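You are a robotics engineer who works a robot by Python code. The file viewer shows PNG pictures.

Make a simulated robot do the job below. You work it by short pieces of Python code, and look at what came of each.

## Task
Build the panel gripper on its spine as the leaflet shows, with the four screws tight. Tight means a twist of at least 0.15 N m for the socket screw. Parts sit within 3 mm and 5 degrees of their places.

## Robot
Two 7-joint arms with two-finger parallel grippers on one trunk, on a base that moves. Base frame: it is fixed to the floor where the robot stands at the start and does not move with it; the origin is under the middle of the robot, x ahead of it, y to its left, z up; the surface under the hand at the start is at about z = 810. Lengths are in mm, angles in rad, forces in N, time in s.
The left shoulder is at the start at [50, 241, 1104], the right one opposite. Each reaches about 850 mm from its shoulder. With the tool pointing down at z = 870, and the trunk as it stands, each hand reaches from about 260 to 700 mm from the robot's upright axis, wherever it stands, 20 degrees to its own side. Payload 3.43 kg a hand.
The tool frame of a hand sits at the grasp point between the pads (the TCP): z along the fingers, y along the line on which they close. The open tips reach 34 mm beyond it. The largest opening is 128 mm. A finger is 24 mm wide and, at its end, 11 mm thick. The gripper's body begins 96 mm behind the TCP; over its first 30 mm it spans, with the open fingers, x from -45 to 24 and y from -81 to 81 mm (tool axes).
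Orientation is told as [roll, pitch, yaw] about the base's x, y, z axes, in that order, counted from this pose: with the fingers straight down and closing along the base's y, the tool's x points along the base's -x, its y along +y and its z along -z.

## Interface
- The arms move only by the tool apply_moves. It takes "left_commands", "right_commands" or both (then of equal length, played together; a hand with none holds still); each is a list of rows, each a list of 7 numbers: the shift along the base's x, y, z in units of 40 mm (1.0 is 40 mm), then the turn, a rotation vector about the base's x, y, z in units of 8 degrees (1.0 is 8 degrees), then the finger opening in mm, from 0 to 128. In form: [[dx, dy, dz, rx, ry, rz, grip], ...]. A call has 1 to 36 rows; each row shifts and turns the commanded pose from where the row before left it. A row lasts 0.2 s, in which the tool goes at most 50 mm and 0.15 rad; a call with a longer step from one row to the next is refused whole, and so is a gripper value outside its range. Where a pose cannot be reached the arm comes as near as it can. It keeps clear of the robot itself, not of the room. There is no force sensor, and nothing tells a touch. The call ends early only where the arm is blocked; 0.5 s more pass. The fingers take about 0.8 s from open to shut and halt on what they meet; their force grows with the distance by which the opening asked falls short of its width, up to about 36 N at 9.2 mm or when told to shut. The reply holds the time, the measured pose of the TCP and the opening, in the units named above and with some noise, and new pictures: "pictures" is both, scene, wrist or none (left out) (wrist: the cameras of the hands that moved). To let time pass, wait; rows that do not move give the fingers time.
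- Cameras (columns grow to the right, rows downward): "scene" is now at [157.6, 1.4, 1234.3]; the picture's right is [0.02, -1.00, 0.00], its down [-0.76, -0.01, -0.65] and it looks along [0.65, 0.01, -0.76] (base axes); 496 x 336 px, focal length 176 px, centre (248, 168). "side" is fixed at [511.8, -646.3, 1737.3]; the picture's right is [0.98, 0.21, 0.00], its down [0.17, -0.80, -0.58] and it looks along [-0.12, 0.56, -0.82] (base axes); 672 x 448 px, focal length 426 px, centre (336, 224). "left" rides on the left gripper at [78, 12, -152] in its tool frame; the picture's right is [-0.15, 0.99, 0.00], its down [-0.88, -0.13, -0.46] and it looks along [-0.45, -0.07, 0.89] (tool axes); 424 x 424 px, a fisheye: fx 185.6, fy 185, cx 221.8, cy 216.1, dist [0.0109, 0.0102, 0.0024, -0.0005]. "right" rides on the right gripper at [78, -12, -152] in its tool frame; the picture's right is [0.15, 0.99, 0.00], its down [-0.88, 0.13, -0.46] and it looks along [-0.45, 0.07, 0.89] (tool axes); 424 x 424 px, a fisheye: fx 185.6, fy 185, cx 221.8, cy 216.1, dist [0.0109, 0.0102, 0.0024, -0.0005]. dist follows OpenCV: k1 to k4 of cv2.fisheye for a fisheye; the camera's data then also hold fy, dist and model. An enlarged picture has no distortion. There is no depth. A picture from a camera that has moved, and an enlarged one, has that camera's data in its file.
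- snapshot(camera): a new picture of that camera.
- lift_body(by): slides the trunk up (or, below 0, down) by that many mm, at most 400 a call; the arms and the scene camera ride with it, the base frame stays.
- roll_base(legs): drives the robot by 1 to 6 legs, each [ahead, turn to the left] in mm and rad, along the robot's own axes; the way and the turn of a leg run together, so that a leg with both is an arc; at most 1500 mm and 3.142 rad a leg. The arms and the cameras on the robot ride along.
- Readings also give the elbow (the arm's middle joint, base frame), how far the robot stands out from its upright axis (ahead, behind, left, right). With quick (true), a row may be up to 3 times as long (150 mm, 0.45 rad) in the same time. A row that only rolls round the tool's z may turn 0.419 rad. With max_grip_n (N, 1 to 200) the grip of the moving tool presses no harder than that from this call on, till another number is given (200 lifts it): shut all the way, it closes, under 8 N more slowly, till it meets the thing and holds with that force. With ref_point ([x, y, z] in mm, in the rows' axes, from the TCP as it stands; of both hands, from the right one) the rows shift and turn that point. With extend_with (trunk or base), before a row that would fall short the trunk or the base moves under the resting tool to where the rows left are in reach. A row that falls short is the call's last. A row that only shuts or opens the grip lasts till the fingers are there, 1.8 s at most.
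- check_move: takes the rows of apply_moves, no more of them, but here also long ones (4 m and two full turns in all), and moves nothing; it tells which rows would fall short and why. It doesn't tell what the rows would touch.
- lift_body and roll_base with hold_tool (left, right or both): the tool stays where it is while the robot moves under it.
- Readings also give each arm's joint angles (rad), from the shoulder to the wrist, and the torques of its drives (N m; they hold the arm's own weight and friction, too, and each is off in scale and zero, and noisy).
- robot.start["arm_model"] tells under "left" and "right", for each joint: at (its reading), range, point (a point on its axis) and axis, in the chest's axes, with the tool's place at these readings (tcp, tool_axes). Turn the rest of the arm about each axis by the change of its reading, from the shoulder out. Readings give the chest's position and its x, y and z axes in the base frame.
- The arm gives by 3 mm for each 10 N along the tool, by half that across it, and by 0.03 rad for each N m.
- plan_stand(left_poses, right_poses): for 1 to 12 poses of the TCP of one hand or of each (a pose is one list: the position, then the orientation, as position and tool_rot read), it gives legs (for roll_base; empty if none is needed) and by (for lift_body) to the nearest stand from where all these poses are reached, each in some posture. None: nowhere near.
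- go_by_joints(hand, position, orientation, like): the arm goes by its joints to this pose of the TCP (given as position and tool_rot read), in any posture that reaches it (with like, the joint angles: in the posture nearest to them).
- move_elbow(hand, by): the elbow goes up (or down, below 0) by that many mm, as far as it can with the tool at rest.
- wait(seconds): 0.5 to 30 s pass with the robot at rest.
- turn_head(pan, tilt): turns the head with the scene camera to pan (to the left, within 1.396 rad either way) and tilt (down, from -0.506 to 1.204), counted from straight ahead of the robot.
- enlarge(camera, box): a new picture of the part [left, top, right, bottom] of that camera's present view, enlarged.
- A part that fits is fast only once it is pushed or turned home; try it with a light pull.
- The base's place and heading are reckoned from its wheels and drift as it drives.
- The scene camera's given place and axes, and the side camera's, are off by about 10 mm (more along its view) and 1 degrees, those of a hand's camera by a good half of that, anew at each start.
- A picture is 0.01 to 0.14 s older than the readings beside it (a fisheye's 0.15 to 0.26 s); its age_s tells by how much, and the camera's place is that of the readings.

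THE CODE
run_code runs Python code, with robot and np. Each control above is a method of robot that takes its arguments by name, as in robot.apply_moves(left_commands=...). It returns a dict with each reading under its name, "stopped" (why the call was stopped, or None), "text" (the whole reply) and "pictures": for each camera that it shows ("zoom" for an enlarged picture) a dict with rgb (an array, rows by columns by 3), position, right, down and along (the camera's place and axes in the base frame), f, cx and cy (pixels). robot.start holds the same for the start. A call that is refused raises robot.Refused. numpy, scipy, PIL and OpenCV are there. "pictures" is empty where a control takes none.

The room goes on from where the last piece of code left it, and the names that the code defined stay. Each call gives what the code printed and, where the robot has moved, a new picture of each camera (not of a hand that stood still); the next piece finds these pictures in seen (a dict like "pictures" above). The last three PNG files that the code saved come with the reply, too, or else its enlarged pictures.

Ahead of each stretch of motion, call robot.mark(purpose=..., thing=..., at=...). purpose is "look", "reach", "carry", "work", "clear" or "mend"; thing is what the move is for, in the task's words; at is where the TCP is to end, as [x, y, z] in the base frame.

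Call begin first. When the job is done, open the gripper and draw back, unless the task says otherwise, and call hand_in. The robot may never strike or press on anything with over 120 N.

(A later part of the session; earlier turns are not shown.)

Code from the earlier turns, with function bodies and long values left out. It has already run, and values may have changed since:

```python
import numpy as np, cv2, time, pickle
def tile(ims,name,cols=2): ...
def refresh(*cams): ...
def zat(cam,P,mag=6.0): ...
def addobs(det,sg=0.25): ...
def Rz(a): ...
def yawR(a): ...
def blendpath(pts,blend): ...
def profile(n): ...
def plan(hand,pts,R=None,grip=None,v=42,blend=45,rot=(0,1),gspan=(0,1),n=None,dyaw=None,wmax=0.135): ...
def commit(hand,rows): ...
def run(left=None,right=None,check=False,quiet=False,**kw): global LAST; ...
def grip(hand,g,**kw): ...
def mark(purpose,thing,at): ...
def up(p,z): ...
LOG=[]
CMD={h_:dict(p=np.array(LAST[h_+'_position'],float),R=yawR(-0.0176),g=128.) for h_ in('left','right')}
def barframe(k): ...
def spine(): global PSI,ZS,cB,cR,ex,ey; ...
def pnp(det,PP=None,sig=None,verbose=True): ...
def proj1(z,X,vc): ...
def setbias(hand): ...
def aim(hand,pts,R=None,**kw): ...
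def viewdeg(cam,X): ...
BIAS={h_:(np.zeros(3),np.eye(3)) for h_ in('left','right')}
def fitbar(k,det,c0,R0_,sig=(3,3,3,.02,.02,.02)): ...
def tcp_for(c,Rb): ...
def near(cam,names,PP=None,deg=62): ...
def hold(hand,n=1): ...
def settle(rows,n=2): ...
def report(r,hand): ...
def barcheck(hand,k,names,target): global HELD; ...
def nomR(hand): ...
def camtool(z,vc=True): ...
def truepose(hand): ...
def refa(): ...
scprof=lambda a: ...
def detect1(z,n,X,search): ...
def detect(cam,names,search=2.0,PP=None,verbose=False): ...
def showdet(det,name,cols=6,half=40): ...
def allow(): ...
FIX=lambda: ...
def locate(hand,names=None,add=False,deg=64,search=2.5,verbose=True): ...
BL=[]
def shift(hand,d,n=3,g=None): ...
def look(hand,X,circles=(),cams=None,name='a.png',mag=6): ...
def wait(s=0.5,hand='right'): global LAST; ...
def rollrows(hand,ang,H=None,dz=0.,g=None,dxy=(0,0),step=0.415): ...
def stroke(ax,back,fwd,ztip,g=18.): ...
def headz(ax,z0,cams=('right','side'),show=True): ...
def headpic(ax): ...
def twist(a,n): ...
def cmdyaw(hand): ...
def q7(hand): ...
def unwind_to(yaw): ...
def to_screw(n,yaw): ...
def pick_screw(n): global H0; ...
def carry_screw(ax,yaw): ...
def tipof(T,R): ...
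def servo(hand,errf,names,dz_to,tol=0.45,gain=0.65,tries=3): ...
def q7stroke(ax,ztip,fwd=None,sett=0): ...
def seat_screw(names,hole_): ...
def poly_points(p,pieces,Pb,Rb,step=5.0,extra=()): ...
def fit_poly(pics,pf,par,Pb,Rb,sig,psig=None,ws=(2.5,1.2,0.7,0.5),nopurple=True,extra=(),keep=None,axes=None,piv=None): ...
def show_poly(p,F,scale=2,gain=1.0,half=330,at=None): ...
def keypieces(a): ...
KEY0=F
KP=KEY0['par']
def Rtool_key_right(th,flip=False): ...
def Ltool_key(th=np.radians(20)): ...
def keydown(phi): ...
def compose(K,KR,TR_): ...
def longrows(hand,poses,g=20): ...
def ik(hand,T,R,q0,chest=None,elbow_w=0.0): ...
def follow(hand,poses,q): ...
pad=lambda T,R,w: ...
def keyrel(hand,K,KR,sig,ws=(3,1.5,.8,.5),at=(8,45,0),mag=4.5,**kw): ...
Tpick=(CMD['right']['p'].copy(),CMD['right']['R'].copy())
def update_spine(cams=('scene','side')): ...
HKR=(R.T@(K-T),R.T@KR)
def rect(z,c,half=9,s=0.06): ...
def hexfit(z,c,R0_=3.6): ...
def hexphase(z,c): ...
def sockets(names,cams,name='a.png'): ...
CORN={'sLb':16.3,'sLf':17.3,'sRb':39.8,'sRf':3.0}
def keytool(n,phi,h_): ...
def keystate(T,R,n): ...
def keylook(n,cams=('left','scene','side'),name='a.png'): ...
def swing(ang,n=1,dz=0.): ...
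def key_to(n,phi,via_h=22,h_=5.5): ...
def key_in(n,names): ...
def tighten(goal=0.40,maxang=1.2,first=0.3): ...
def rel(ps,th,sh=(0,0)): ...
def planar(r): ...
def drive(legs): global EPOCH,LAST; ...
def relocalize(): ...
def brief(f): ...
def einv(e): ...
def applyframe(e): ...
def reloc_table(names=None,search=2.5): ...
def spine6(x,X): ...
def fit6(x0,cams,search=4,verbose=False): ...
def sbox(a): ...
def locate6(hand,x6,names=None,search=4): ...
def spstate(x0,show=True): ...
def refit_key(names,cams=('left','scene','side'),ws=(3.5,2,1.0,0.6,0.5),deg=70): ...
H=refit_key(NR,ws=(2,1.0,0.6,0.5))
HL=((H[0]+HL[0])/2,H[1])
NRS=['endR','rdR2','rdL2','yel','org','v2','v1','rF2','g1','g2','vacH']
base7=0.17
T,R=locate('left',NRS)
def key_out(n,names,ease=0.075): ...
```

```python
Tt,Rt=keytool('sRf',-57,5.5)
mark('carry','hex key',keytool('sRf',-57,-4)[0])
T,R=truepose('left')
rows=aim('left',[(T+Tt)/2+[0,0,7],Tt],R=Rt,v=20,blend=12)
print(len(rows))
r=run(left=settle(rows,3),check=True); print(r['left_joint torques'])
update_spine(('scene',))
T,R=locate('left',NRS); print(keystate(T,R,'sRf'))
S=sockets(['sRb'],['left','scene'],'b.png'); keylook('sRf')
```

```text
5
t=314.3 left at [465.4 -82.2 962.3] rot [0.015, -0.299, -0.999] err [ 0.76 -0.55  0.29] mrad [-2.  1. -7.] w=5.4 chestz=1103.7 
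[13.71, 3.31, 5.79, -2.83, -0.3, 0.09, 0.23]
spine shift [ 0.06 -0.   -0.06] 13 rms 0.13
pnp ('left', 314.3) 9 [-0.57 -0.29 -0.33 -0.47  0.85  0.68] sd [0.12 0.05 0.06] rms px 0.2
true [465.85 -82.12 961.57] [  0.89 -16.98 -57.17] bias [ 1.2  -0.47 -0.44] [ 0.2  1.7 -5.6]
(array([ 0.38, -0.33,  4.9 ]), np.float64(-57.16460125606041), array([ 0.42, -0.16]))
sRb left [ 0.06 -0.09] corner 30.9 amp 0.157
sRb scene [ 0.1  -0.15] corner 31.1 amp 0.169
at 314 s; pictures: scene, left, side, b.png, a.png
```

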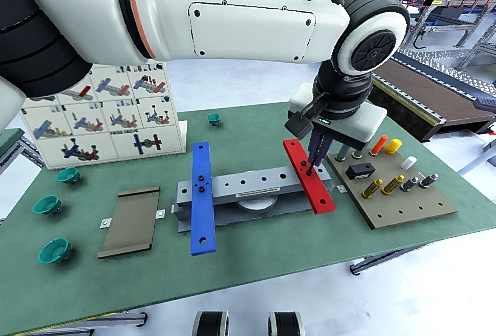

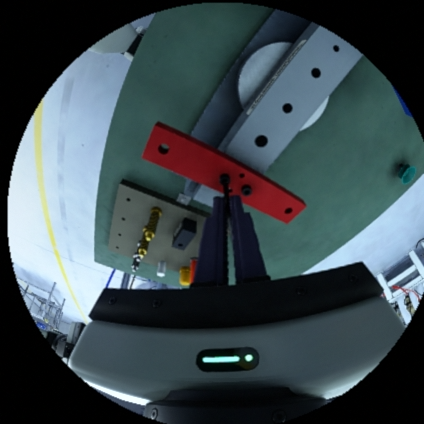

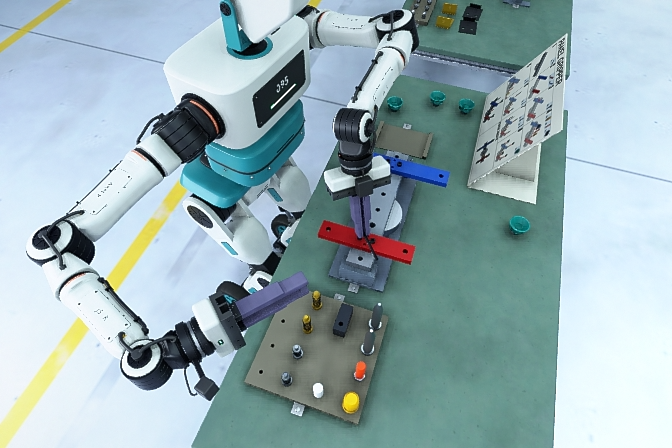

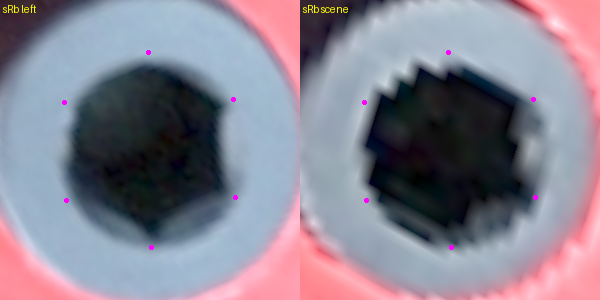

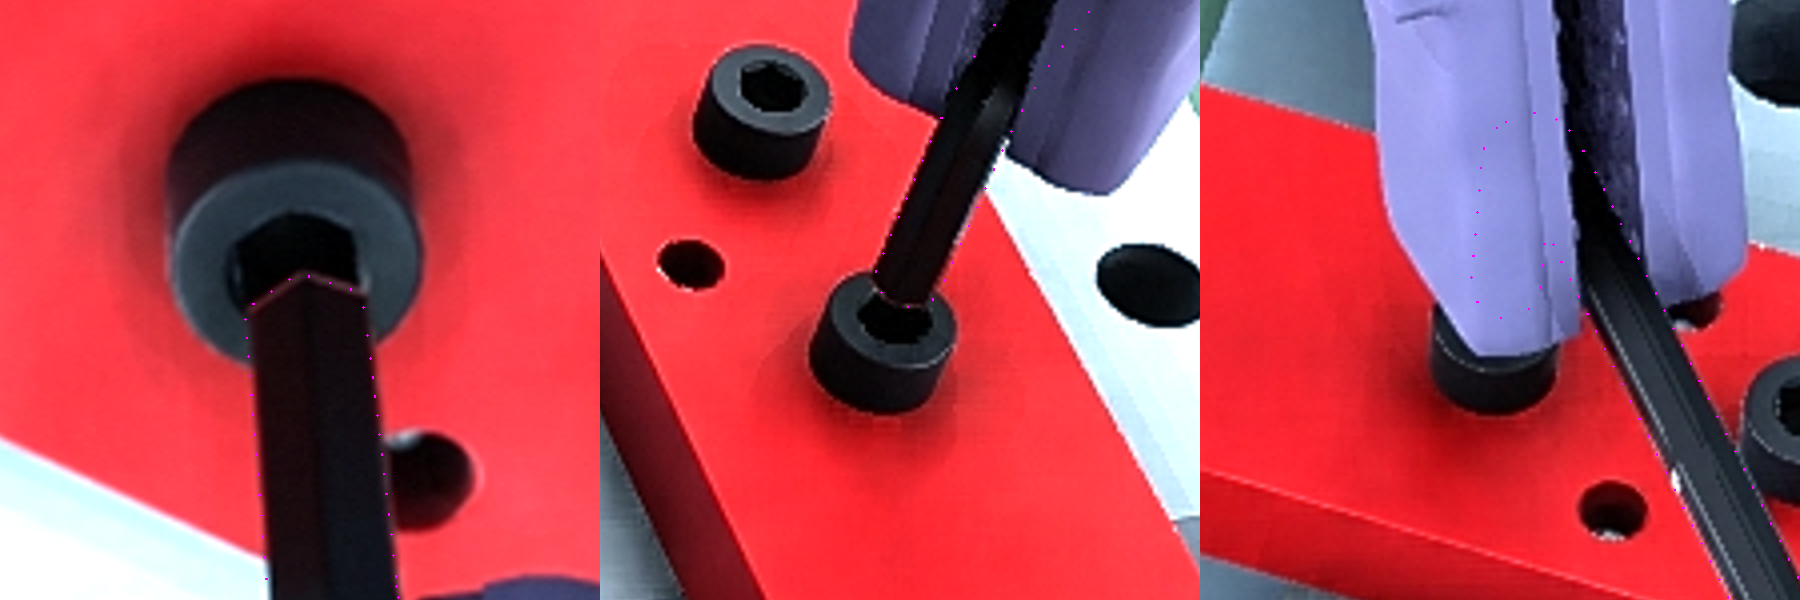

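```python
CORN['sRb']=31.0
NRS2=NRS+['rB2']
st=key_in('sRf',NRS2)
```

```text
moved [-0.31  0.26 -3.9 ] -> err [-0.64  0.13  1.93]
moved [ 0.51 -0.11 -0.8 ] -> err [ 0.63 -0.13  0.91]
moved [-0.51  0.1  -0.41] -> err [-0.39 -0.23 -0.02]
(array([-0.39, -0.23, -0.02]), np.float64(-57.108169841580334), array([ 0.57, -0.21]))
t=317.7 left at [465.  -82.2 953.2] rot [0.015, -0.302, -0.997] err [ 0.47 -0.92  1.08] mrad [-5. -1. -5.] w=5.4 chestz=1104.6 
[13.25, 3.19, 5.01, -2.19, -0.11, -0.17, 0.18]
pnp ('left', 317.7) 10 [0.98 0.79 1.   0.23 0.77 0.31] sd [0.08 0.05 0.05] rms px 0.3
true [465.2  -81.75 952.27] [  0.88 -17.08 -57.12] bias [ 0.67 -0.47  0.15] [-1.3  1.  -4.8]
(array([-0.22, -0.04, -4.4 ]), np.float64(-57.117391978713385), array([ 0.46, -0.24]))
at 318 s; pictures: scene, left, side, a.png
```

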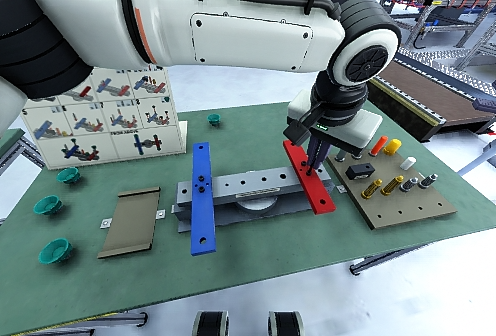

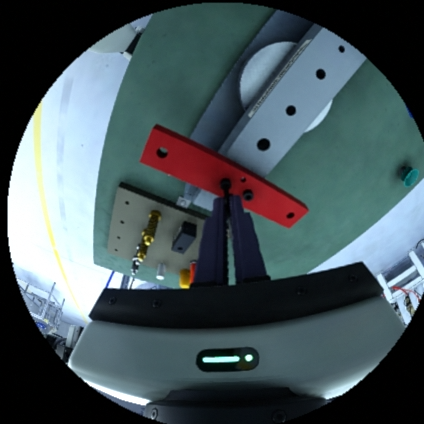

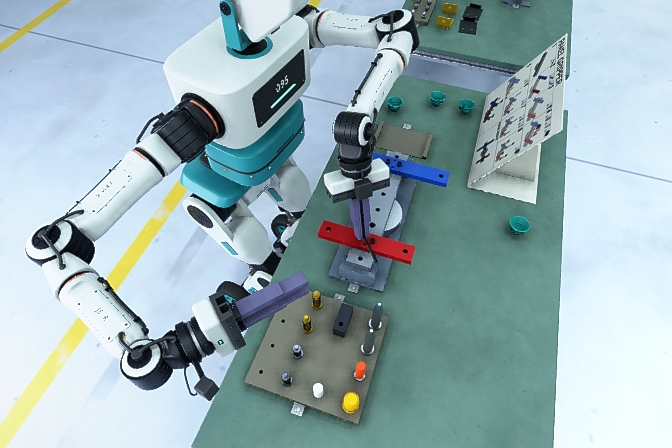

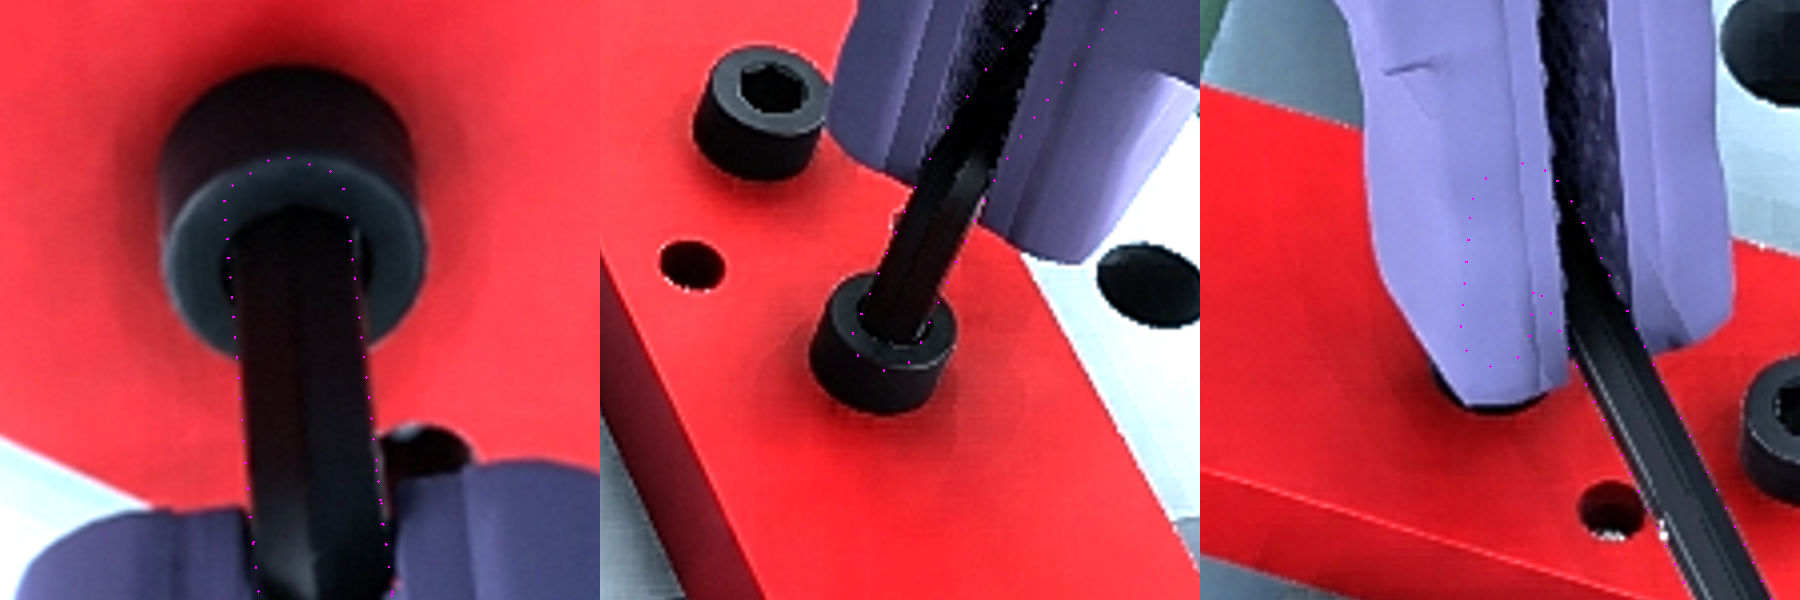

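```python
mark('work','near screw of the red bar',keytool('sRf',-78,-4)[0])
base7=0.19
tot,tau=tighten(goal=0.35,first=0.26)
T,R=locate('left',NRS2); print(keystate(T,R,'sRf')); keylook('sRf')
```

```text
14.9 deg  twist  0.35 N m  lag    5 mrad  w 5.4  err [ 0.92 -1.02  1.08] tq [-0.47, -0.18, -0.14]
pnp ('left', 318.7) 8 [-0.76  0.77  0.44  0.35  0.46 13.89] sd [0.08 0.05 0.07] rms px 0.15
true [465.01 -81.89 952.37] [  0.7  -16.91 -70.49] bias [ 1.13 -0.51  0.25] [ 0.8  5.  20.8]
(array([-0.06,  0.02, -4.29]), np.float64(-70.54435928979137), array([ 0.17, -0.24]))
at 319 s; pictures: scene, left, side, a.png
```

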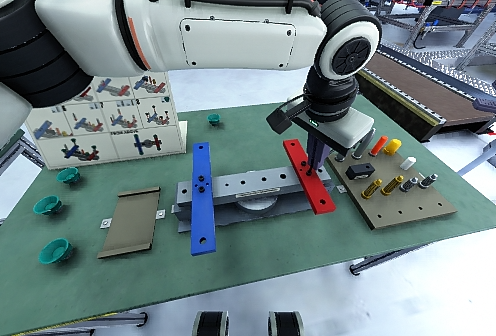

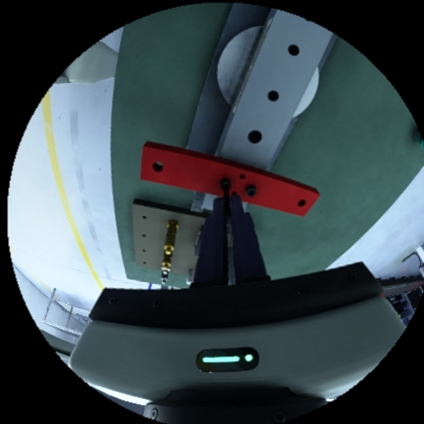

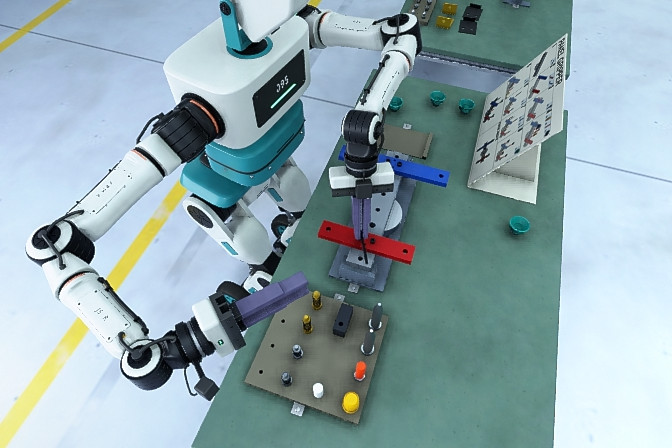

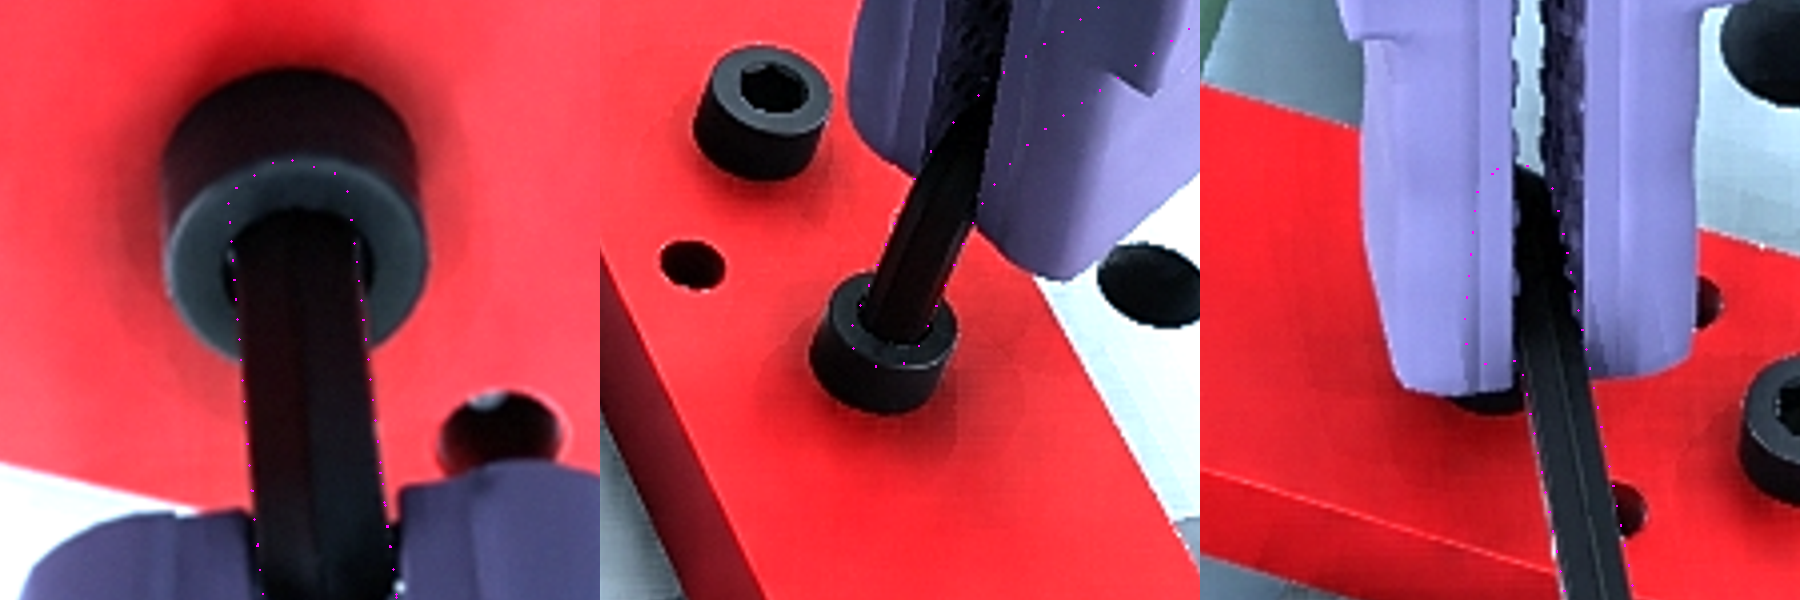

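```python
tot,tau=tighten(goal=0.3,first=0.055)
st=key_out('sRf',NRS2,ease=0.07)
```

```text
3.2 deg  twist  0.38 N m  lag   10 mrad  w 5.4  err [ 1.06 -1.02  1.08] tq [-0.13, -0.15, -0.17]
Traceback (most recent call last):
  File "code124", line 2, in <module>
    st=key_out('sRf',NRS2,ease=0.07)
  File "code120", line 2, in key_out
    mark('clear','hex key',truepose('left')[0]+[0,0,8])
                           ~~~~~~~~^^^^^^^^
  File "code35", line 16, in truepose
    assert FULL[hand]['view'][1]==float(LAST['time_s'])
           ^^^^^^^^^^^^^^^^^^^^^^^^^^^^^^^^^^^^^^^^^^^^
AssertionError
at 319 s; pictures: scene, side
```

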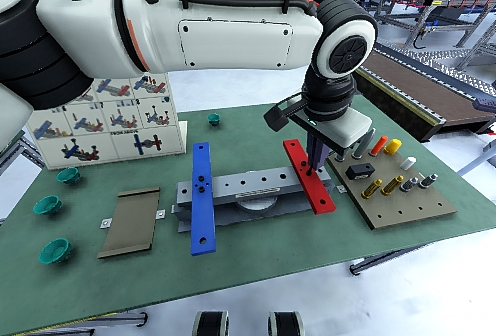

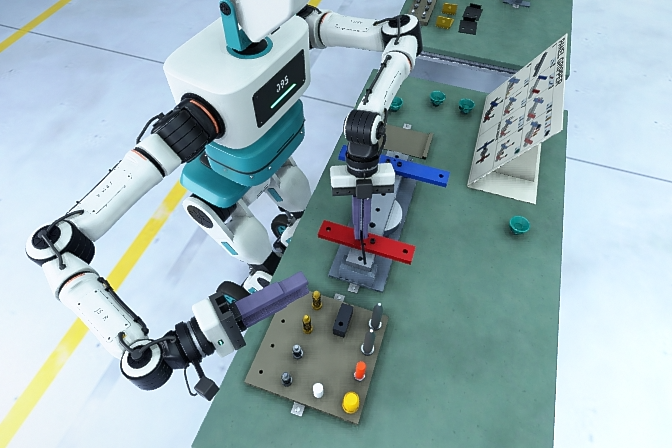

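```python
refresh('left')
st=key_out('sRf',NRS2,ease=0.065)
```

```text
t=319.7 left at [464.6 -82.5 953.2] rot [0.016, -0.3, -1.246] err [ 0.7  -1.12  1.08] mrad [-3.  0. -4.] w=5.4 chestz=1104.6 
tq [14.25, 3.0, 5.55, -2.55, -0.15, -0.16, 0.14]
t=320.6 left at [464.  -81.9 960.1] rot [0.015, -0.297, -1.246] err [ 0.1  -0.52  0.48] mrad [-0.  2. -4.] w=5.4 chestz=1104.6 
tq [13.67, 3.07, 6.09, -2.78, -0.26, 0.24, 0.19]
pnp ('left', 320.6) 9 [ 0.12  0.7   0.06 -1.12  0.15 -1.12] sd [0.08 0.06 0.07] rms px 0.16
true [463.63 -81.63 959.8 ] [  0.97 -16.87 -71.43] bias [-0.27 -0.25  0.18] [ 2.8  1.1 -4.2]
(array([-1.17,  0.41,  3.13]), np.float64(-71.40718919493314), array([ 0.4 , -0.13]))
at 321 s; pictures: scene, left, side, a.png
```

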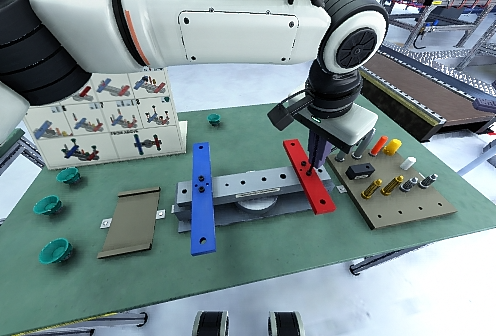

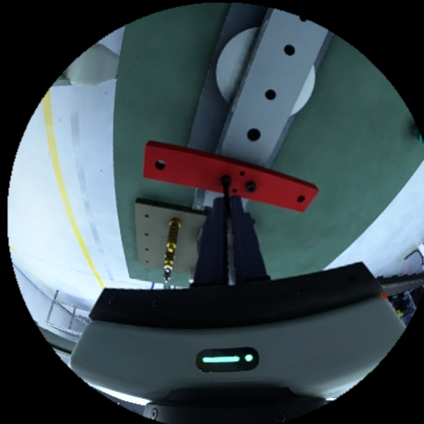

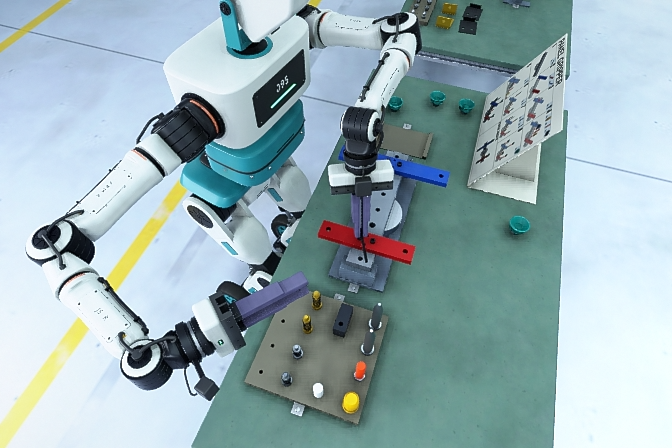

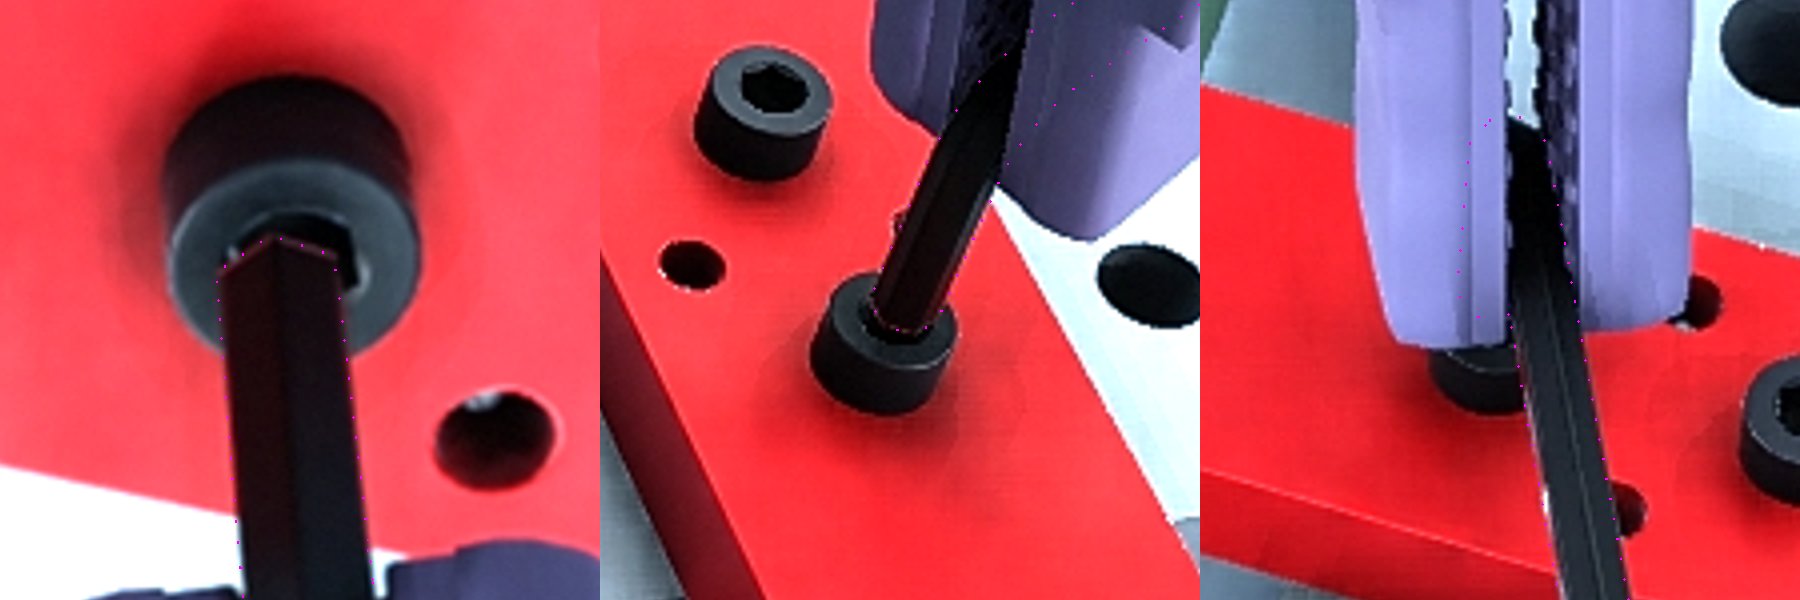

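```python
update_spine()
S=sockets(['sLb','sLf','sRb'],['scene','side'])
print(CORN)
for l in BL:
    if l[0]=='left' and 268<l[1]<290: print(l[1],l[3],l[5])
for l in LOG:
    if l[0]=='left' and 268<l[1]<290: print(l[1],l[2],l[4].round(),l[6][-3:],l[5][-1])
```

```text
spine shift [-0.08 -0.03 -0.13] 22 rms 0.15
sLb scene [-0.03  0.07] corner 2.5 amp 0.138
sLb side [-0.11 -0.15] corner 0.0 amp 0.145
sLf scene [-0.03  0.02] corner 5.5 amp 0.14
sLf side [-0.07 -0.42] corner 26.3 amp 0.029
sRb scene [ 0.11 -0.07] corner 32.0 amp 0.179
sRb side [ 0.03 -0.16] corner 28.8 amp 0.156
{'sLb': np.float64(16.40964541513532), 'sLf': np.float64(17.40964541513532), 'sRb': 31.0, 'sRf': np.float64(3.1096454151353177)}
269.1 [ 561.15  106.41 1063.34] [ 1.94  0.15 -1.48  1.39  1.83 -1.44  0.26]
272.8 [528.43 174.16 959.78] [ 2.03  0.12 -1.8   1.74  1.66 -1.44  1.88]
273.7 [528.51 174.19 954.33] [ 2.02  0.12 -1.8   1.74  1.65 -1.44  1.89]
274.8 [528.28 174.22 950.28] [ 2.02  0.12 -1.81  1.75  1.64 -1.43  1.9 ]
278.6 [528.61 173.93 950.47] [ 2.    0.22 -1.79  1.84  1.6  -1.32  1.52]
281.2 [495.79 178.75 959.04] [ 2.07  0.13 -1.79  1.85  1.69 -1.44  1.99]
282.1 [497.08 177.56 955.24] [ 2.06  0.12 -1.79  1.85  1.68 -1.43  1.99]
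282.8 [497.03 178.53 954.42] [ 2.06  0.13 -1.8   1.85  1.68 -1.43  2.  ]
283.9 [496.99 178.21 950.08] [ 2.05  0.12 -1.8   1.84  1.68 -1.43  1.99]
269.1 [ 562.5  107.5 1063.2] [-1.  2.  4.] [-0.08  0.23  0.14] 0.258
272.8 [528.  173.3 959.3] [ 1. -3. -1.] [-0.4  -0.19  0.16] 1.88
273.7 [529.1 173.8 954. ] [ 1. -3. -1.] [-0.37 -0.2   0.19] 1.887
274.8 [527.4 173.4 949.8] [ 2. -5. -0.] [ 0.3  -0.07  0.2 ] 1.897
278.6 [527.9 173.1 949.8] [-0. -1. 10.] [-0.47 -0.23 -0.19] 1.525
281.2 [494.8 179.3 959. ] [ 0. -1. -3.] [-0.42 -0.29  0.14] 1.991
283.9 [496.3 177.9 950.3] [ 1.  6. -5.] [-1.25 -0.29  0.2 ] 1.993
286.9 [496.8 176.1 985.1] [ 7. 16.  3.] [-2.37 -1.04 -0.03] 1.642
288.5 [474.6  60.5 997.4] [ 1.  0. -1.] [-0.4  -0.23  0.2 ] 1.63
at 321 s; pictures: a.png
```

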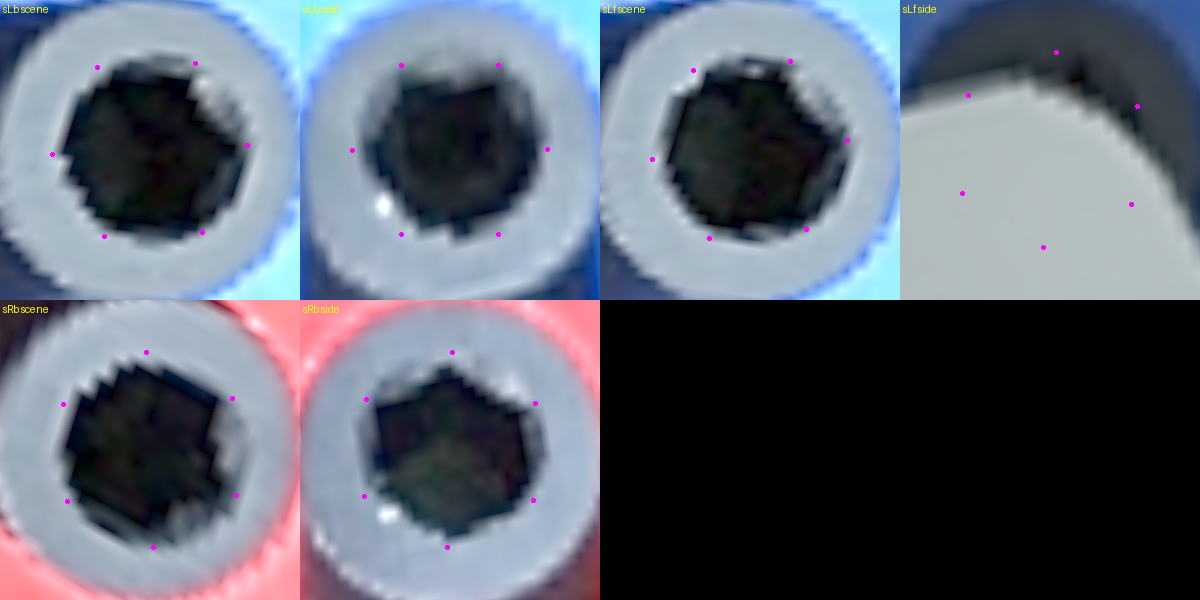

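```python
KH=np.array([512,-30,1040.]); KRH=keydown(np.radians(-76.7))
def toolfor(K,KR,H): R=KR@H[1].T; return K-R@H[0],R
TL,RL=toolfor(KH,KRH,HL); TRr,RRr=toolfor(KH,KRH,HKR)
print(TL,TRr,RRr,CMD['right'])
pre=TRr-RRr[:,2]*35
rl=aim('left',[truepose('left')[0]+[0,0,40],TL],R=RL,v=30,rot=(0.15,1))
BIAS['right']=(np.array([1.,-2.,2.]),np.eye(3))
rr=aim('right',[pre-RRr[:,2]*70,pre],R=RRr,grip=24,v=40)
print(len(rl),len(rr))
rr=[[0,0,0,0,0,0,22.]]*1+rr; n=max(len(rl),len(rr))+3
print(robot.check_move(left_commands=settle(rl,n-len(rl)),right_commands=settle(rr,n-len(rr)))['text'])
print(Tpick,KEY0)
```

```text
1, 159, 151]]], shape=(448, 672, 3), dtype=uint8), 'cam': 'side', 'epoch': 0, '_R': array([[ 0.98,  0.17, -0.12],
       [ 0.21, -0.8 ,  0.56],
       [ 0.  , -0.58, -0.82]])}, array([ 515.96, -634.06, 1739.58]), array([[ 0.98,  0.18, -0.11],
       [ 0.21, -0.8 ,  0.56],
       [ 0.01, -0.57, -0.82]]), array([0, 0, 0, 0, 0, 0, 0, 0, 0, 0, 0, 0, 0, 0, 0, 0, 0, 0, 0, 0, 0, 0, 0, 0, 0, 0, 0, 0, 0, 0, 0, 0, 0, 0, 0, 0, 0, 0, 0, 0, 0, 0, 0, 0, 0, 0, 0, 0, 0, 0, 0,
       0, 0, 0, 0, 0, 0, 0, 0, 0, 0, 0, 0, 0, 0, 0, 0, 0, 0, 1, 1, 2, 2, 3, 3, 3, 4, 4, 5, 5, 6, 6, 6, 6, 6, 6, 6, 6, 6, 6, 6, 6, 6, 6, 6, 6, 6, 6, 6, 6, 6, 6,
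       6, 6]), array([6, 6, 6, 6, 6, 6, 6, 6, 6, 6, 6, 6, 6, 6, 6, 6, 6, 6, 6, 6, 6, 6, 6, 6, 6, 6, 6, 6, 6, 6, 6, 6, 6, 0, 5, 4, 3, 3, 3, 3, 3, 3, 3, 3, 3, 3, 3, 3, 3, 3, 3,
       3, 3, 3, 3, 3, 3, 3, 3, 3, 3, 3, 3, 3, 3, 3, 3, 3, 3, 6, 3, 6, 3, 3, 7, 6, 3, 6, 4, 7, 4, 4, 4, 4, 4, 4, 4, 4, 4, 4, 4, 9, 8, 7, 7, 7, 7, 7, 7, 7, 7, 7,
       7, 7], dtype=int32), array([ 0,  0,  0,  0,  0,  0,  0,  0,  0,  0,  0,  0,  0,  0,  0,  0,  0,  0,  0,  0,  0,  0,  0,  0,  0,  0,  0,  0,  0,  0,  0,  0,  0,  5,  4,  3,  9,  9,
        9,  9,  9,  9,  9,  9,  9,  9,  9,  9,  9,  9,  9,  9,  9,  9,  9,  9,  9,  9,  9,  9,  9,  9,  9,  9,  9,  9,  9,  9,  9,  0,  9,  0,  9,  9,  6,  0,
        9,  0, 10,  1, 10, 10, 10, 10, 10, 10, 10, 10, 10, 10, 10,  8,  7,  1,  1,  1,  1,  1,  1,  1,  1,  1,  1,  1], dtype=int32), array([[0.02],
       [0.05],
       [0.08],
       [0.11],
       [0.14],
       [0.17],
       [0.2 ],
       [0.23],
       [0.26],
       [0.29],
       [0.32],
       [0.35],
       [0.38],
       [0.41],
       [0.44],
       [0.47],
       [0.5 ],
       [0.53],
       [0.56],
       [0.59],
       [0.62],
       [0.65],
       [0.68],
       [0.71],
       [0.74],
       [0.77],
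       [0.8 ],
       [0.83],
       [0.86],
       [0.89],
       [0.92],
       [0.95],
       [0.98],
       [0.5 ],
       [0.5 ],
       [0.5 ],
       [0.02],
       [0.05],
       [0.08],
       [0.11],
       [0.14],
       [0.17],
       [0.2 ],
       [0.23],
       [0.26],
       [0.29],
       [0.32],
       [0.35],
       [0.38],
       [0.41],
       [0.44],
       [0.47],
       [0.5 ],
       [0.53],
       [0.56],
       [0.59],
       [0.62],
       [0.65],
       [0.68],
       [0.71],
       [0.74],
       [0.77],
       [0.8 ],
       [0.83],
       [0.86],
       [0.89],
       [0.92],
       [0.95],
       [0.98],
       [0.5 ],
       [0.5 ],
       [0.5 ],
       [0.5 ],
       [0.5 ],
       [0.5 ],
       [0.5 ],
       [0.5 ],
       [0.5 ],
       [0.5 ],
       [0.5 ],
       [0.05],
       [0.14],
       [0.23],
       [0.32],
       [0.41],
       [0.5 ],
       [0.59],
       [0.68],
       [0.77],
       [0.86],
       [0.95],
       [0.5 ],
       [0.5 ],
       [0.05],
       [0.14],
       [0.23],
       [0.32],
       [0.41],
       [0.5 ],
       [0.59],
       [0.68],
       [0.77],
       [0.86],
       [0.95]]), array([[382.32, 202.01],
       [378.32, 205.  ],
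       [374.34, 208.02],
       [370.32, 211.01],
       [366.38, 214.12],
       [362.34, 217.1 ],
       [358.31, 220.1 ],
       [354.3 , 223.16],
       [350.2 , 226.11],
       [346.17, 229.16],
       [342.14, 232.23],
       [338.06, 235.23],
       [334.02, 238.31],
       [329.94, 241.36],
       [325.91, 244.46],
       [321.81, 247.51],
       [317.66, 250.49],
       [313.57, 253.57],
       [309.5 , 256.69],
       [305.34, 259.71],
       [301.26, 262.84],
       [297.12, 265.91],
       [292.99, 269.01],
       [288.93, 272.2 ],
       [284.71, 275.21],
       [280.55, 278.31],
       [276.42, 281.46],
       [272.23, 284.55],
       [268.08, 287.7 ],
       [263.91, 290.83],
       [259.75, 294.01],
       [255.55, 297.12],
       [251.35, 300.27],
       [246.68, 302.03],
       [241.09, 299.09],
       [237.47, 292.99],
       [239.16, 288.26],
       [243.33, 285.11],
       [247.6 , 282.1 ],
       [251.73, 278.9 ],
       [255.88, 275.77],
       [260.05, 272.66],
       [264.21, 269.55],
       [268.34, 266.43],
       [272.52, 263.38],
       [276.64, 260.27],
       [280.77, 257.18],
       [284.95, 254.18],
       [289.05, 251.08],
       [293.18, 248.03],
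       [297.28, 244.95],
       [301.39, 241.91],
       [305.46, 238.82],
       [309.59, 235.84],
       [313.68, 232.8 ],
       [317.68, 229.67],
       [321.79, 226.69],
       [325.91, 223.73],
       [329.91, 220.64],
       [333.96, 217.63],
       [337.98, 214.58],
       [342.07, 211.65],
       [346.05, 208.57],
       [350.07, 205.57],
       [354.08, 202.56],
       [358.06, 199.53],
       [362.11, 196.6 ],
       [366.17, 193.7 ],
       [370.1 , 190.65],
       [387.05, 197.6 ],
       [373.39, 187.69],
       [390.93, 190.81],
       [375.19, 184.38],
       [375.35, 180.57],
       [390.63, 176.94],
       [391.83, 182.85],
       [374.13, 176.72],
       [389.75, 174.45],
       [374.03, 173.73],
       [383.83, 164.63],
       [369.95, 169.76],
       [366.45, 166.09],
       [362.83, 162.55],
       [359.01, 159.25],
       [354.1 , 157.13],
       [351.58, 152.45],
       [347.93, 149.  ],
       [344.22, 145.63],
       [340.48, 142.3 ],
       [335.77, 140.04],
       [333.27, 135.4 ],
       [332.38, 130.2 ],
       [337.62, 125.57],
       [341.97, 125.62],
       [345.7 , 128.95],
       [349.43, 132.3 ],
       [353.11, 135.71],
       [356.89, 139.04],
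       [360.56, 142.49],
       [364.25, 145.93],
       [367.9 , 149.43],
       [371.68, 152.81],
       [375.36, 156.3 ],
       [379.13, 159.71]]), array([[ 0.6 ,  0.8 ],
       [ 0.6 ,  0.8 ],
       [ 0.6 ,  0.8 ],
       [ 0.6 ,  0.8 ],
       [ 0.6 ,  0.8 ],
       [ 0.6 ,  0.8 ],
       [ 0.6 ,  0.8 ],
       [ 0.6 ,  0.8 ],
       [ 0.6 ,  0.8 ],
       [ 0.6 ,  0.8 ],
       [ 0.6 ,  0.8 ],
       [ 0.6 ,  0.8 ],
       [ 0.6 ,  0.8 ],
       [ 0.6 ,  0.8 ],
       [ 0.6 ,  0.8 ],
       [ 0.6 ,  0.8 ],
       [ 0.6 ,  0.8 ],
       [ 0.6 ,  0.8 ],
       [ 0.6 ,  0.8 ],
       [ 0.6 ,  0.8 ],
       [ 0.6 ,  0.8 ],
       [ 0.6 ,  0.8 ],
       [ 0.6 ,  0.8 ],
       [ 0.6 ,  0.8 ],
       [ 0.6 ,  0.8 ],
       [ 0.6 ,  0.8 ],
       [ 0.6 ,  0.8 ],
       [ 0.6 ,  0.8 ],
       [ 0.6 ,  0.8 ],
       [ 0.6 ,  0.8 ],
       [ 0.6 ,  0.8 ],
       [ 0.6 ,  0.8 ],
       [ 0.6 ,  0.8 ],
       [ 0.05,  1.  ],
       [-0.7 ,  0.71],
       [-0.99,  0.15],
       [-0.6 , -0.8 ],
       [-0.6 , -0.8 ],
       [-0.6 , -0.8 ],
       [-0.6 , -0.8 ],
       [-0.6 , -0.8 ],
       [-0.6 , -0.8 ],
       [-0.6 , -0.8 ],
       [-0.6 , -0.8 ],
       [-0.6 , -0.8 ],
       [-0.6 , -0.8 ],
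       [-0.6 , -0.8 ],
       [-0.6 , -0.8 ],
       [-0.6 , -0.8 ],
       [-0.6 , -0.8 ],
       [-0.6 , -0.8 ],
       [-0.6 , -0.8 ],
       [-0.6 , -0.8 ],
       [-0.6 , -0.8 ],
       [-0.6 , -0.8 ],
       [-0.6 , -0.8 ],
       [-0.6 , -0.8 ],
       [-0.6 , -0.8 ],
       [-0.6 , -0.8 ],
       [-0.6 , -0.8 ],
       [-0.6 , -0.8 ],
       [-0.6 , -0.8 ],
       [-0.6 , -0.8 ],
       [-0.6 , -0.8 ],
       [-0.6 , -0.8 ],
       [-0.6 , -0.8 ],
       [-0.6 , -0.8 ],
       [-0.6 , -0.8 ],
       [-0.6 , -0.8 ],
       [ 0.75,  0.67],
       [-0.74, -0.67],
       [ 0.95,  0.31],
       [-0.95, -0.31],
       [-1.  ,  0.07],
       [ 0.91, -0.42],
       [ 1.  , -0.08],
       [-0.92,  0.4 ],
       [ 0.92, -0.4 ],
       [-0.77,  0.64],
       [ 0.77, -0.64],
       [-0.68,  0.73],
       [-0.68,  0.73],
       [-0.68,  0.73],
       [-0.68,  0.73],
       [-0.68,  0.73],
       [-0.68,  0.73],
       [-0.68,  0.73],
       [-0.68,  0.73],
       [-0.68,  0.73],
       [-0.68,  0.73],
       [-0.68,  0.73],
       [-0.75, -0.67],
       [-0.59, -0.81],
       [ 0.68, -0.74],
       [ 0.68, -0.74],
       [ 0.68, -0.74],
       [ 0.68, -0.74],
       [ 0.68, -0.74],
       [ 0.68, -0.74],
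       [ 0.68, -0.74],
       [ 0.68, -0.74],
       [ 0.68, -0.74],
       [ 0.68, -0.74],
       [ 0.68, -0.74]]))]}
at 321 s; pictures: scene, side
```

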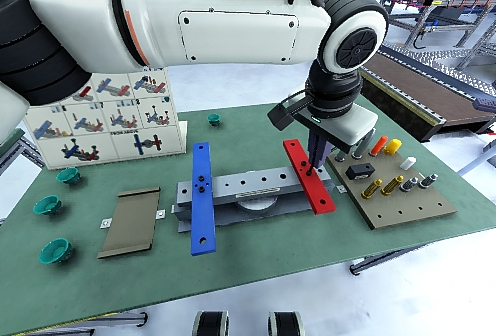

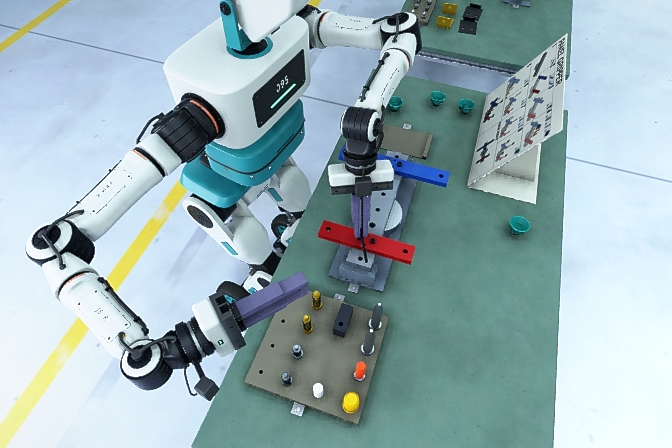

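```python
KEY0={k:KEY0[k] for k in('P','R')}
print(TL,TRr,RRr,CMD['right']['p'],len(rl),len(rr))
print(robot.check_move(left_commands=settle(rl,n-len(rl)),right_commands=settle(rr,n-len(rr)))['text'])
print(Tpick,KEY0,HKR)
```

```text
[ 512.24  -32.87 1064.93] [ 499.5  -108.87 1040.39] [[ 0.68  0.    0.73]
 [-0.73  0.    0.68]
 [-0.   -1.    0.  ]] [ 378.6 -337.4 1090. ] 8 10
every row is in reach
(array([789.69, -66.79, 831.95]), array([[-0.58, -0.74,  0.34],
       [-0.64,  0.67,  0.37],
       [-0.5 ,  0.  , -0.87]])) {'P': array([839.72, -13.32, 802.55]), 'R': array([[-0.74, -0.67,  0.  ],
       [ 0.67, -0.74,  0.  ],
       [ 0.  ,  0.  ,  1.  ]])} (array([-48.96,   0.53,  63.08]), array([[ 0.  ,  0.87, -0.5 ],
       [ 1.  , -0.  , -0.  ],
       [-0.  , -0.5 , -0.87]]))
at 321 s; pictures: scene, side
```

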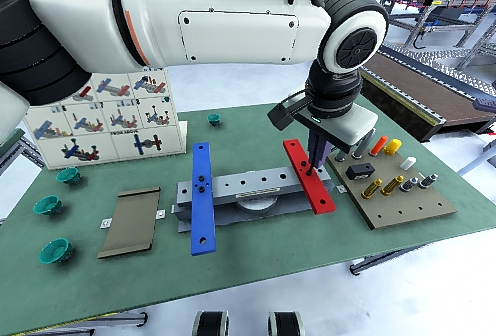

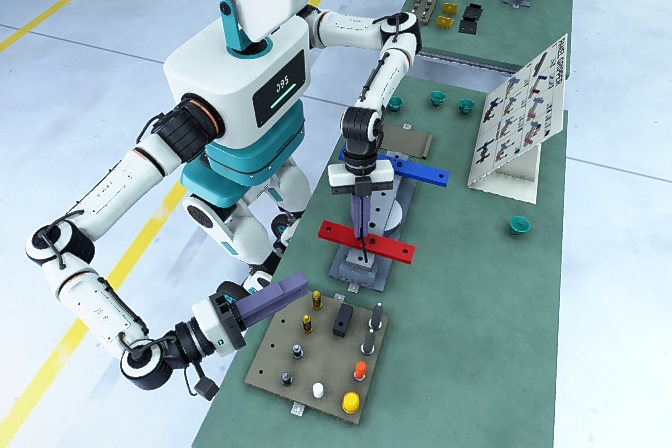

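```python
mark('carry','hex key',TL)
r=run(left=settle(rl,n-len(rl)),right=settle(rr,n-len(rr)))
print(r['right_joint angles'],r['right_elbow'])
Tl,Rl=locate('left',NRS2+['pin1','pin2'])
refresh('right','scene','side')
Tr,Rr=locate('right',['rB2','endR','yel','org','pin1','pin2','g1','rF2','yelT','vacH'],deg=70,search=3)
K=Tl+Rl@HL[0]; KR=Rl@HL[1]
pics=[zat(c,K+KR@[10,45,0],m) for c,m in(('right',4),('scene',4),('side',6))]
F=fit_poly(pics,keypieces,KP,K,KR,[2,2,2,0.01,0.01,0.01])
print(F['P']-K,F['n'],F['N'],F['rms'])
tile([show_poly(p,F,2,1.5,320) for p in pics],'a.png',3)
Hn=(Rr.T@(F['P']-Tr),Rr.T@F['R']); print(Hn)
```

```text
t=323.3 left at [ 511.   -33.3 1064.7] rot [0.012, -0.29, -1.333] err [-1.51 -0.68 -0.06] mrad [ 3. -0.  1.] w=5.4 chestz=1103.3 
t=323.3 right at [ 472.  -135.1 1040.3] rot [-1.565, -0.008, 2.329] err [-0.98 -4.28  1.99] mrad [ 0. 11.  5.] w=24.3 chestz=1103.3 
[1.993, 1.461, -2.234, 2.058, 0.337, 0.527, -0.463] [15.7, -357.6, 1110.4]
pnp ('left', 323.3) 12 [ 0.67  0.37 -1.94  1.44  0.94  0.07] sd [0.22 0.12 0.13] rms px 0.14
true [ 511.4   -33.08 1064.95] [  0.72 -16.43 -76.5 ] bias [-1.11 -0.46  0.19] [ 6.5  0.2 -1.5]
pnp ('right', 323.3) 5 [-0.54  0.32 -0.39 -0.81  0.59 -0.13] sd [0.24 0.09 0.16] rms px 0.13
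true [ 471.91 -134.48 1039.21] [-89.59  -0.58 133.37] bias [-1.07 -3.67  0.9 ] [ 1.  13.8  3.4]
[ 0.15 -0.1   0.04] [55, 54, 65] [60, 56, 65] [0.35, 0.26, 0.33]
(array([-48.74,  -1.06, 100.24]), array([[ 0.02,  0.87, -0.5 ],
       [ 1.  , -0.  ,  0.02],
       [ 0.02, -0.5 , -0.87]]))
at 323 s; pictures: scene, right, left, side, a.png
```

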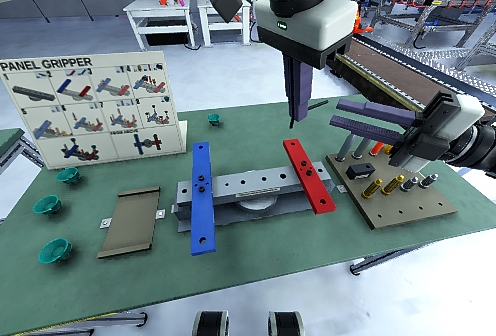

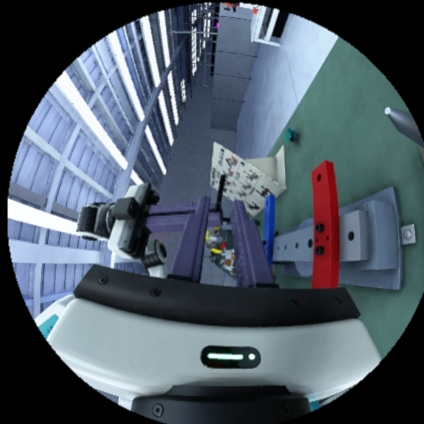

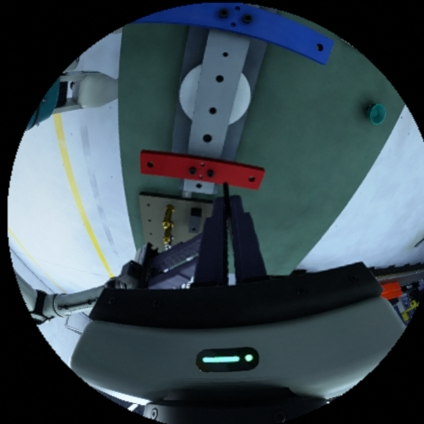

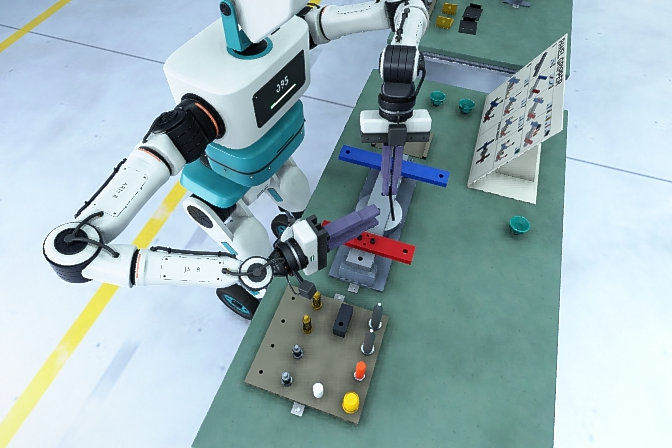

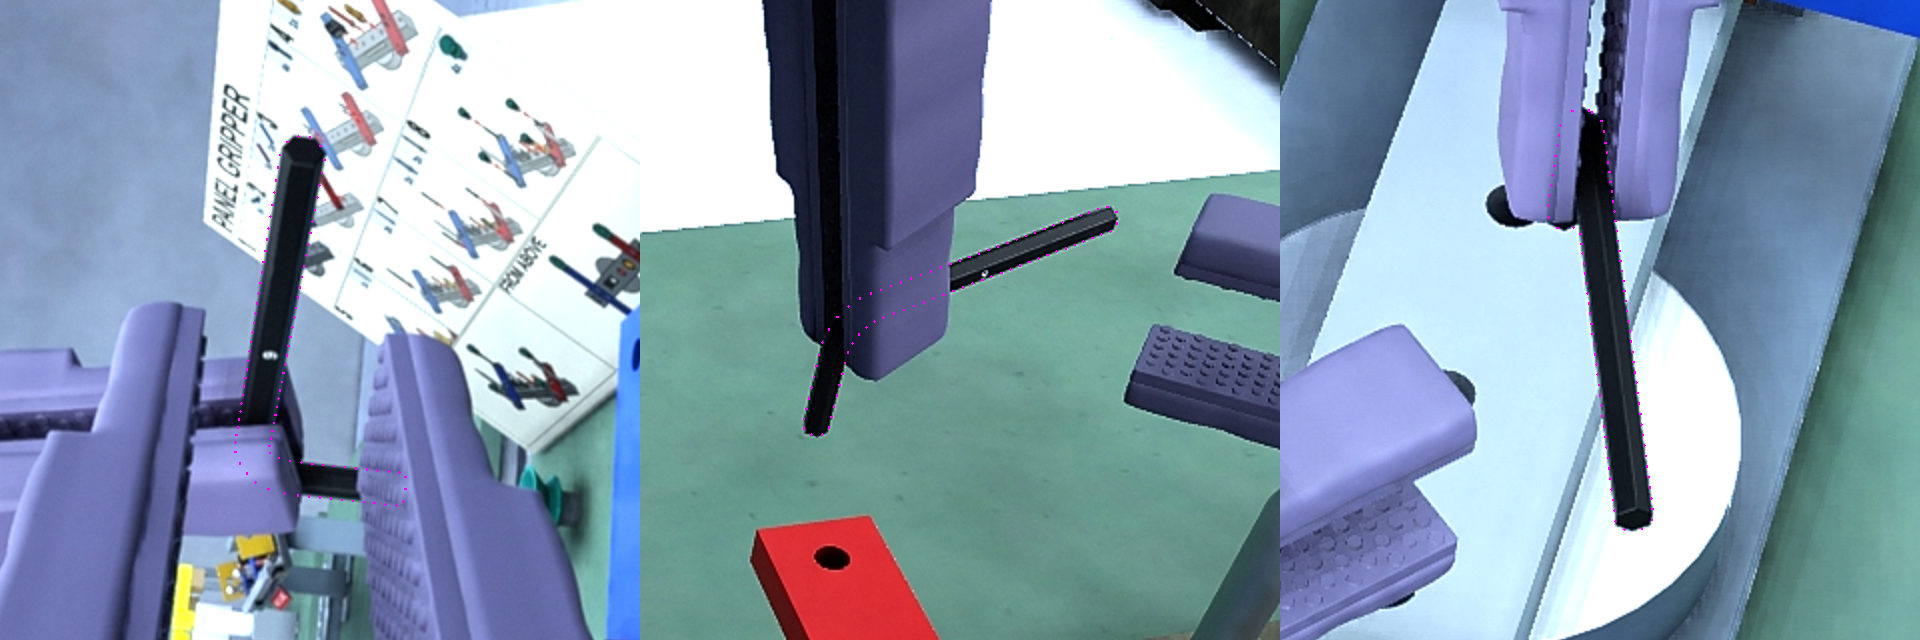

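```python
d=Rr@(Hn[0]-[-48.96,0.0,61.5]); print(d)
mark('reach','hex key',Tr+d)
r=run(right=settle(shift('right',d,n=4),2))
Tr,Rr=locate('right',['rB2','endR','yel','org','pin1','pin2','g1','rF2','yelT','vacH'],deg=70,search=3)
refresh('scene','side')
K,KR=F['P'],F['R']
pics=[zat(c,K+KR@[10,45,0],m) for c,m in(('right',4),('scene',4),('side',6))]
F=fit_poly(pics,keypieces,KP,K,KR,[1,1,1,0.005,0.005,0.005])
print(F['P']-K,F['n'],F['N'],F['rms'])
tile([show_poly(p,F,2,1.5,320) for p in pics],'a.png',3)
Hn=(Rr.T@(F['P']-Tr),Rr.T@F['R']); print(Hn[0],Hn[0]+Hn[1][:,1]*62)
```

```text
[28.33 26.44  0.79]
t=324.6 right at [ 499.5 -109.2 1040.4] rot [-1.565, -0.008, 2.329] err [-1.8  -4.82  1.3 ] mrad [ 0. 11.  5.] w=24.3 chestz=1103.2 
pnp ('right', 324.6) 4 [-0.53 -0.73 -0.18 -1.26 -0.02 -0.67] sd [0.25 0.18 0.24] rms px 0.04
true [ 498.69 -108.6  1040.57] [-89.63  -0.46 133.39] bias [-2.61 -4.22  1.47] [-0.2 11.9  3.7]
[-0.15  0.04 -0.05] [61, 40, 31] [67, 40, 32] [0.27, 0.28, 0.19]
[-48.41   0.54  62.94] [ 5.46  0.36 32.25]
at 325 s; pictures: scene, right, side, a.png
```

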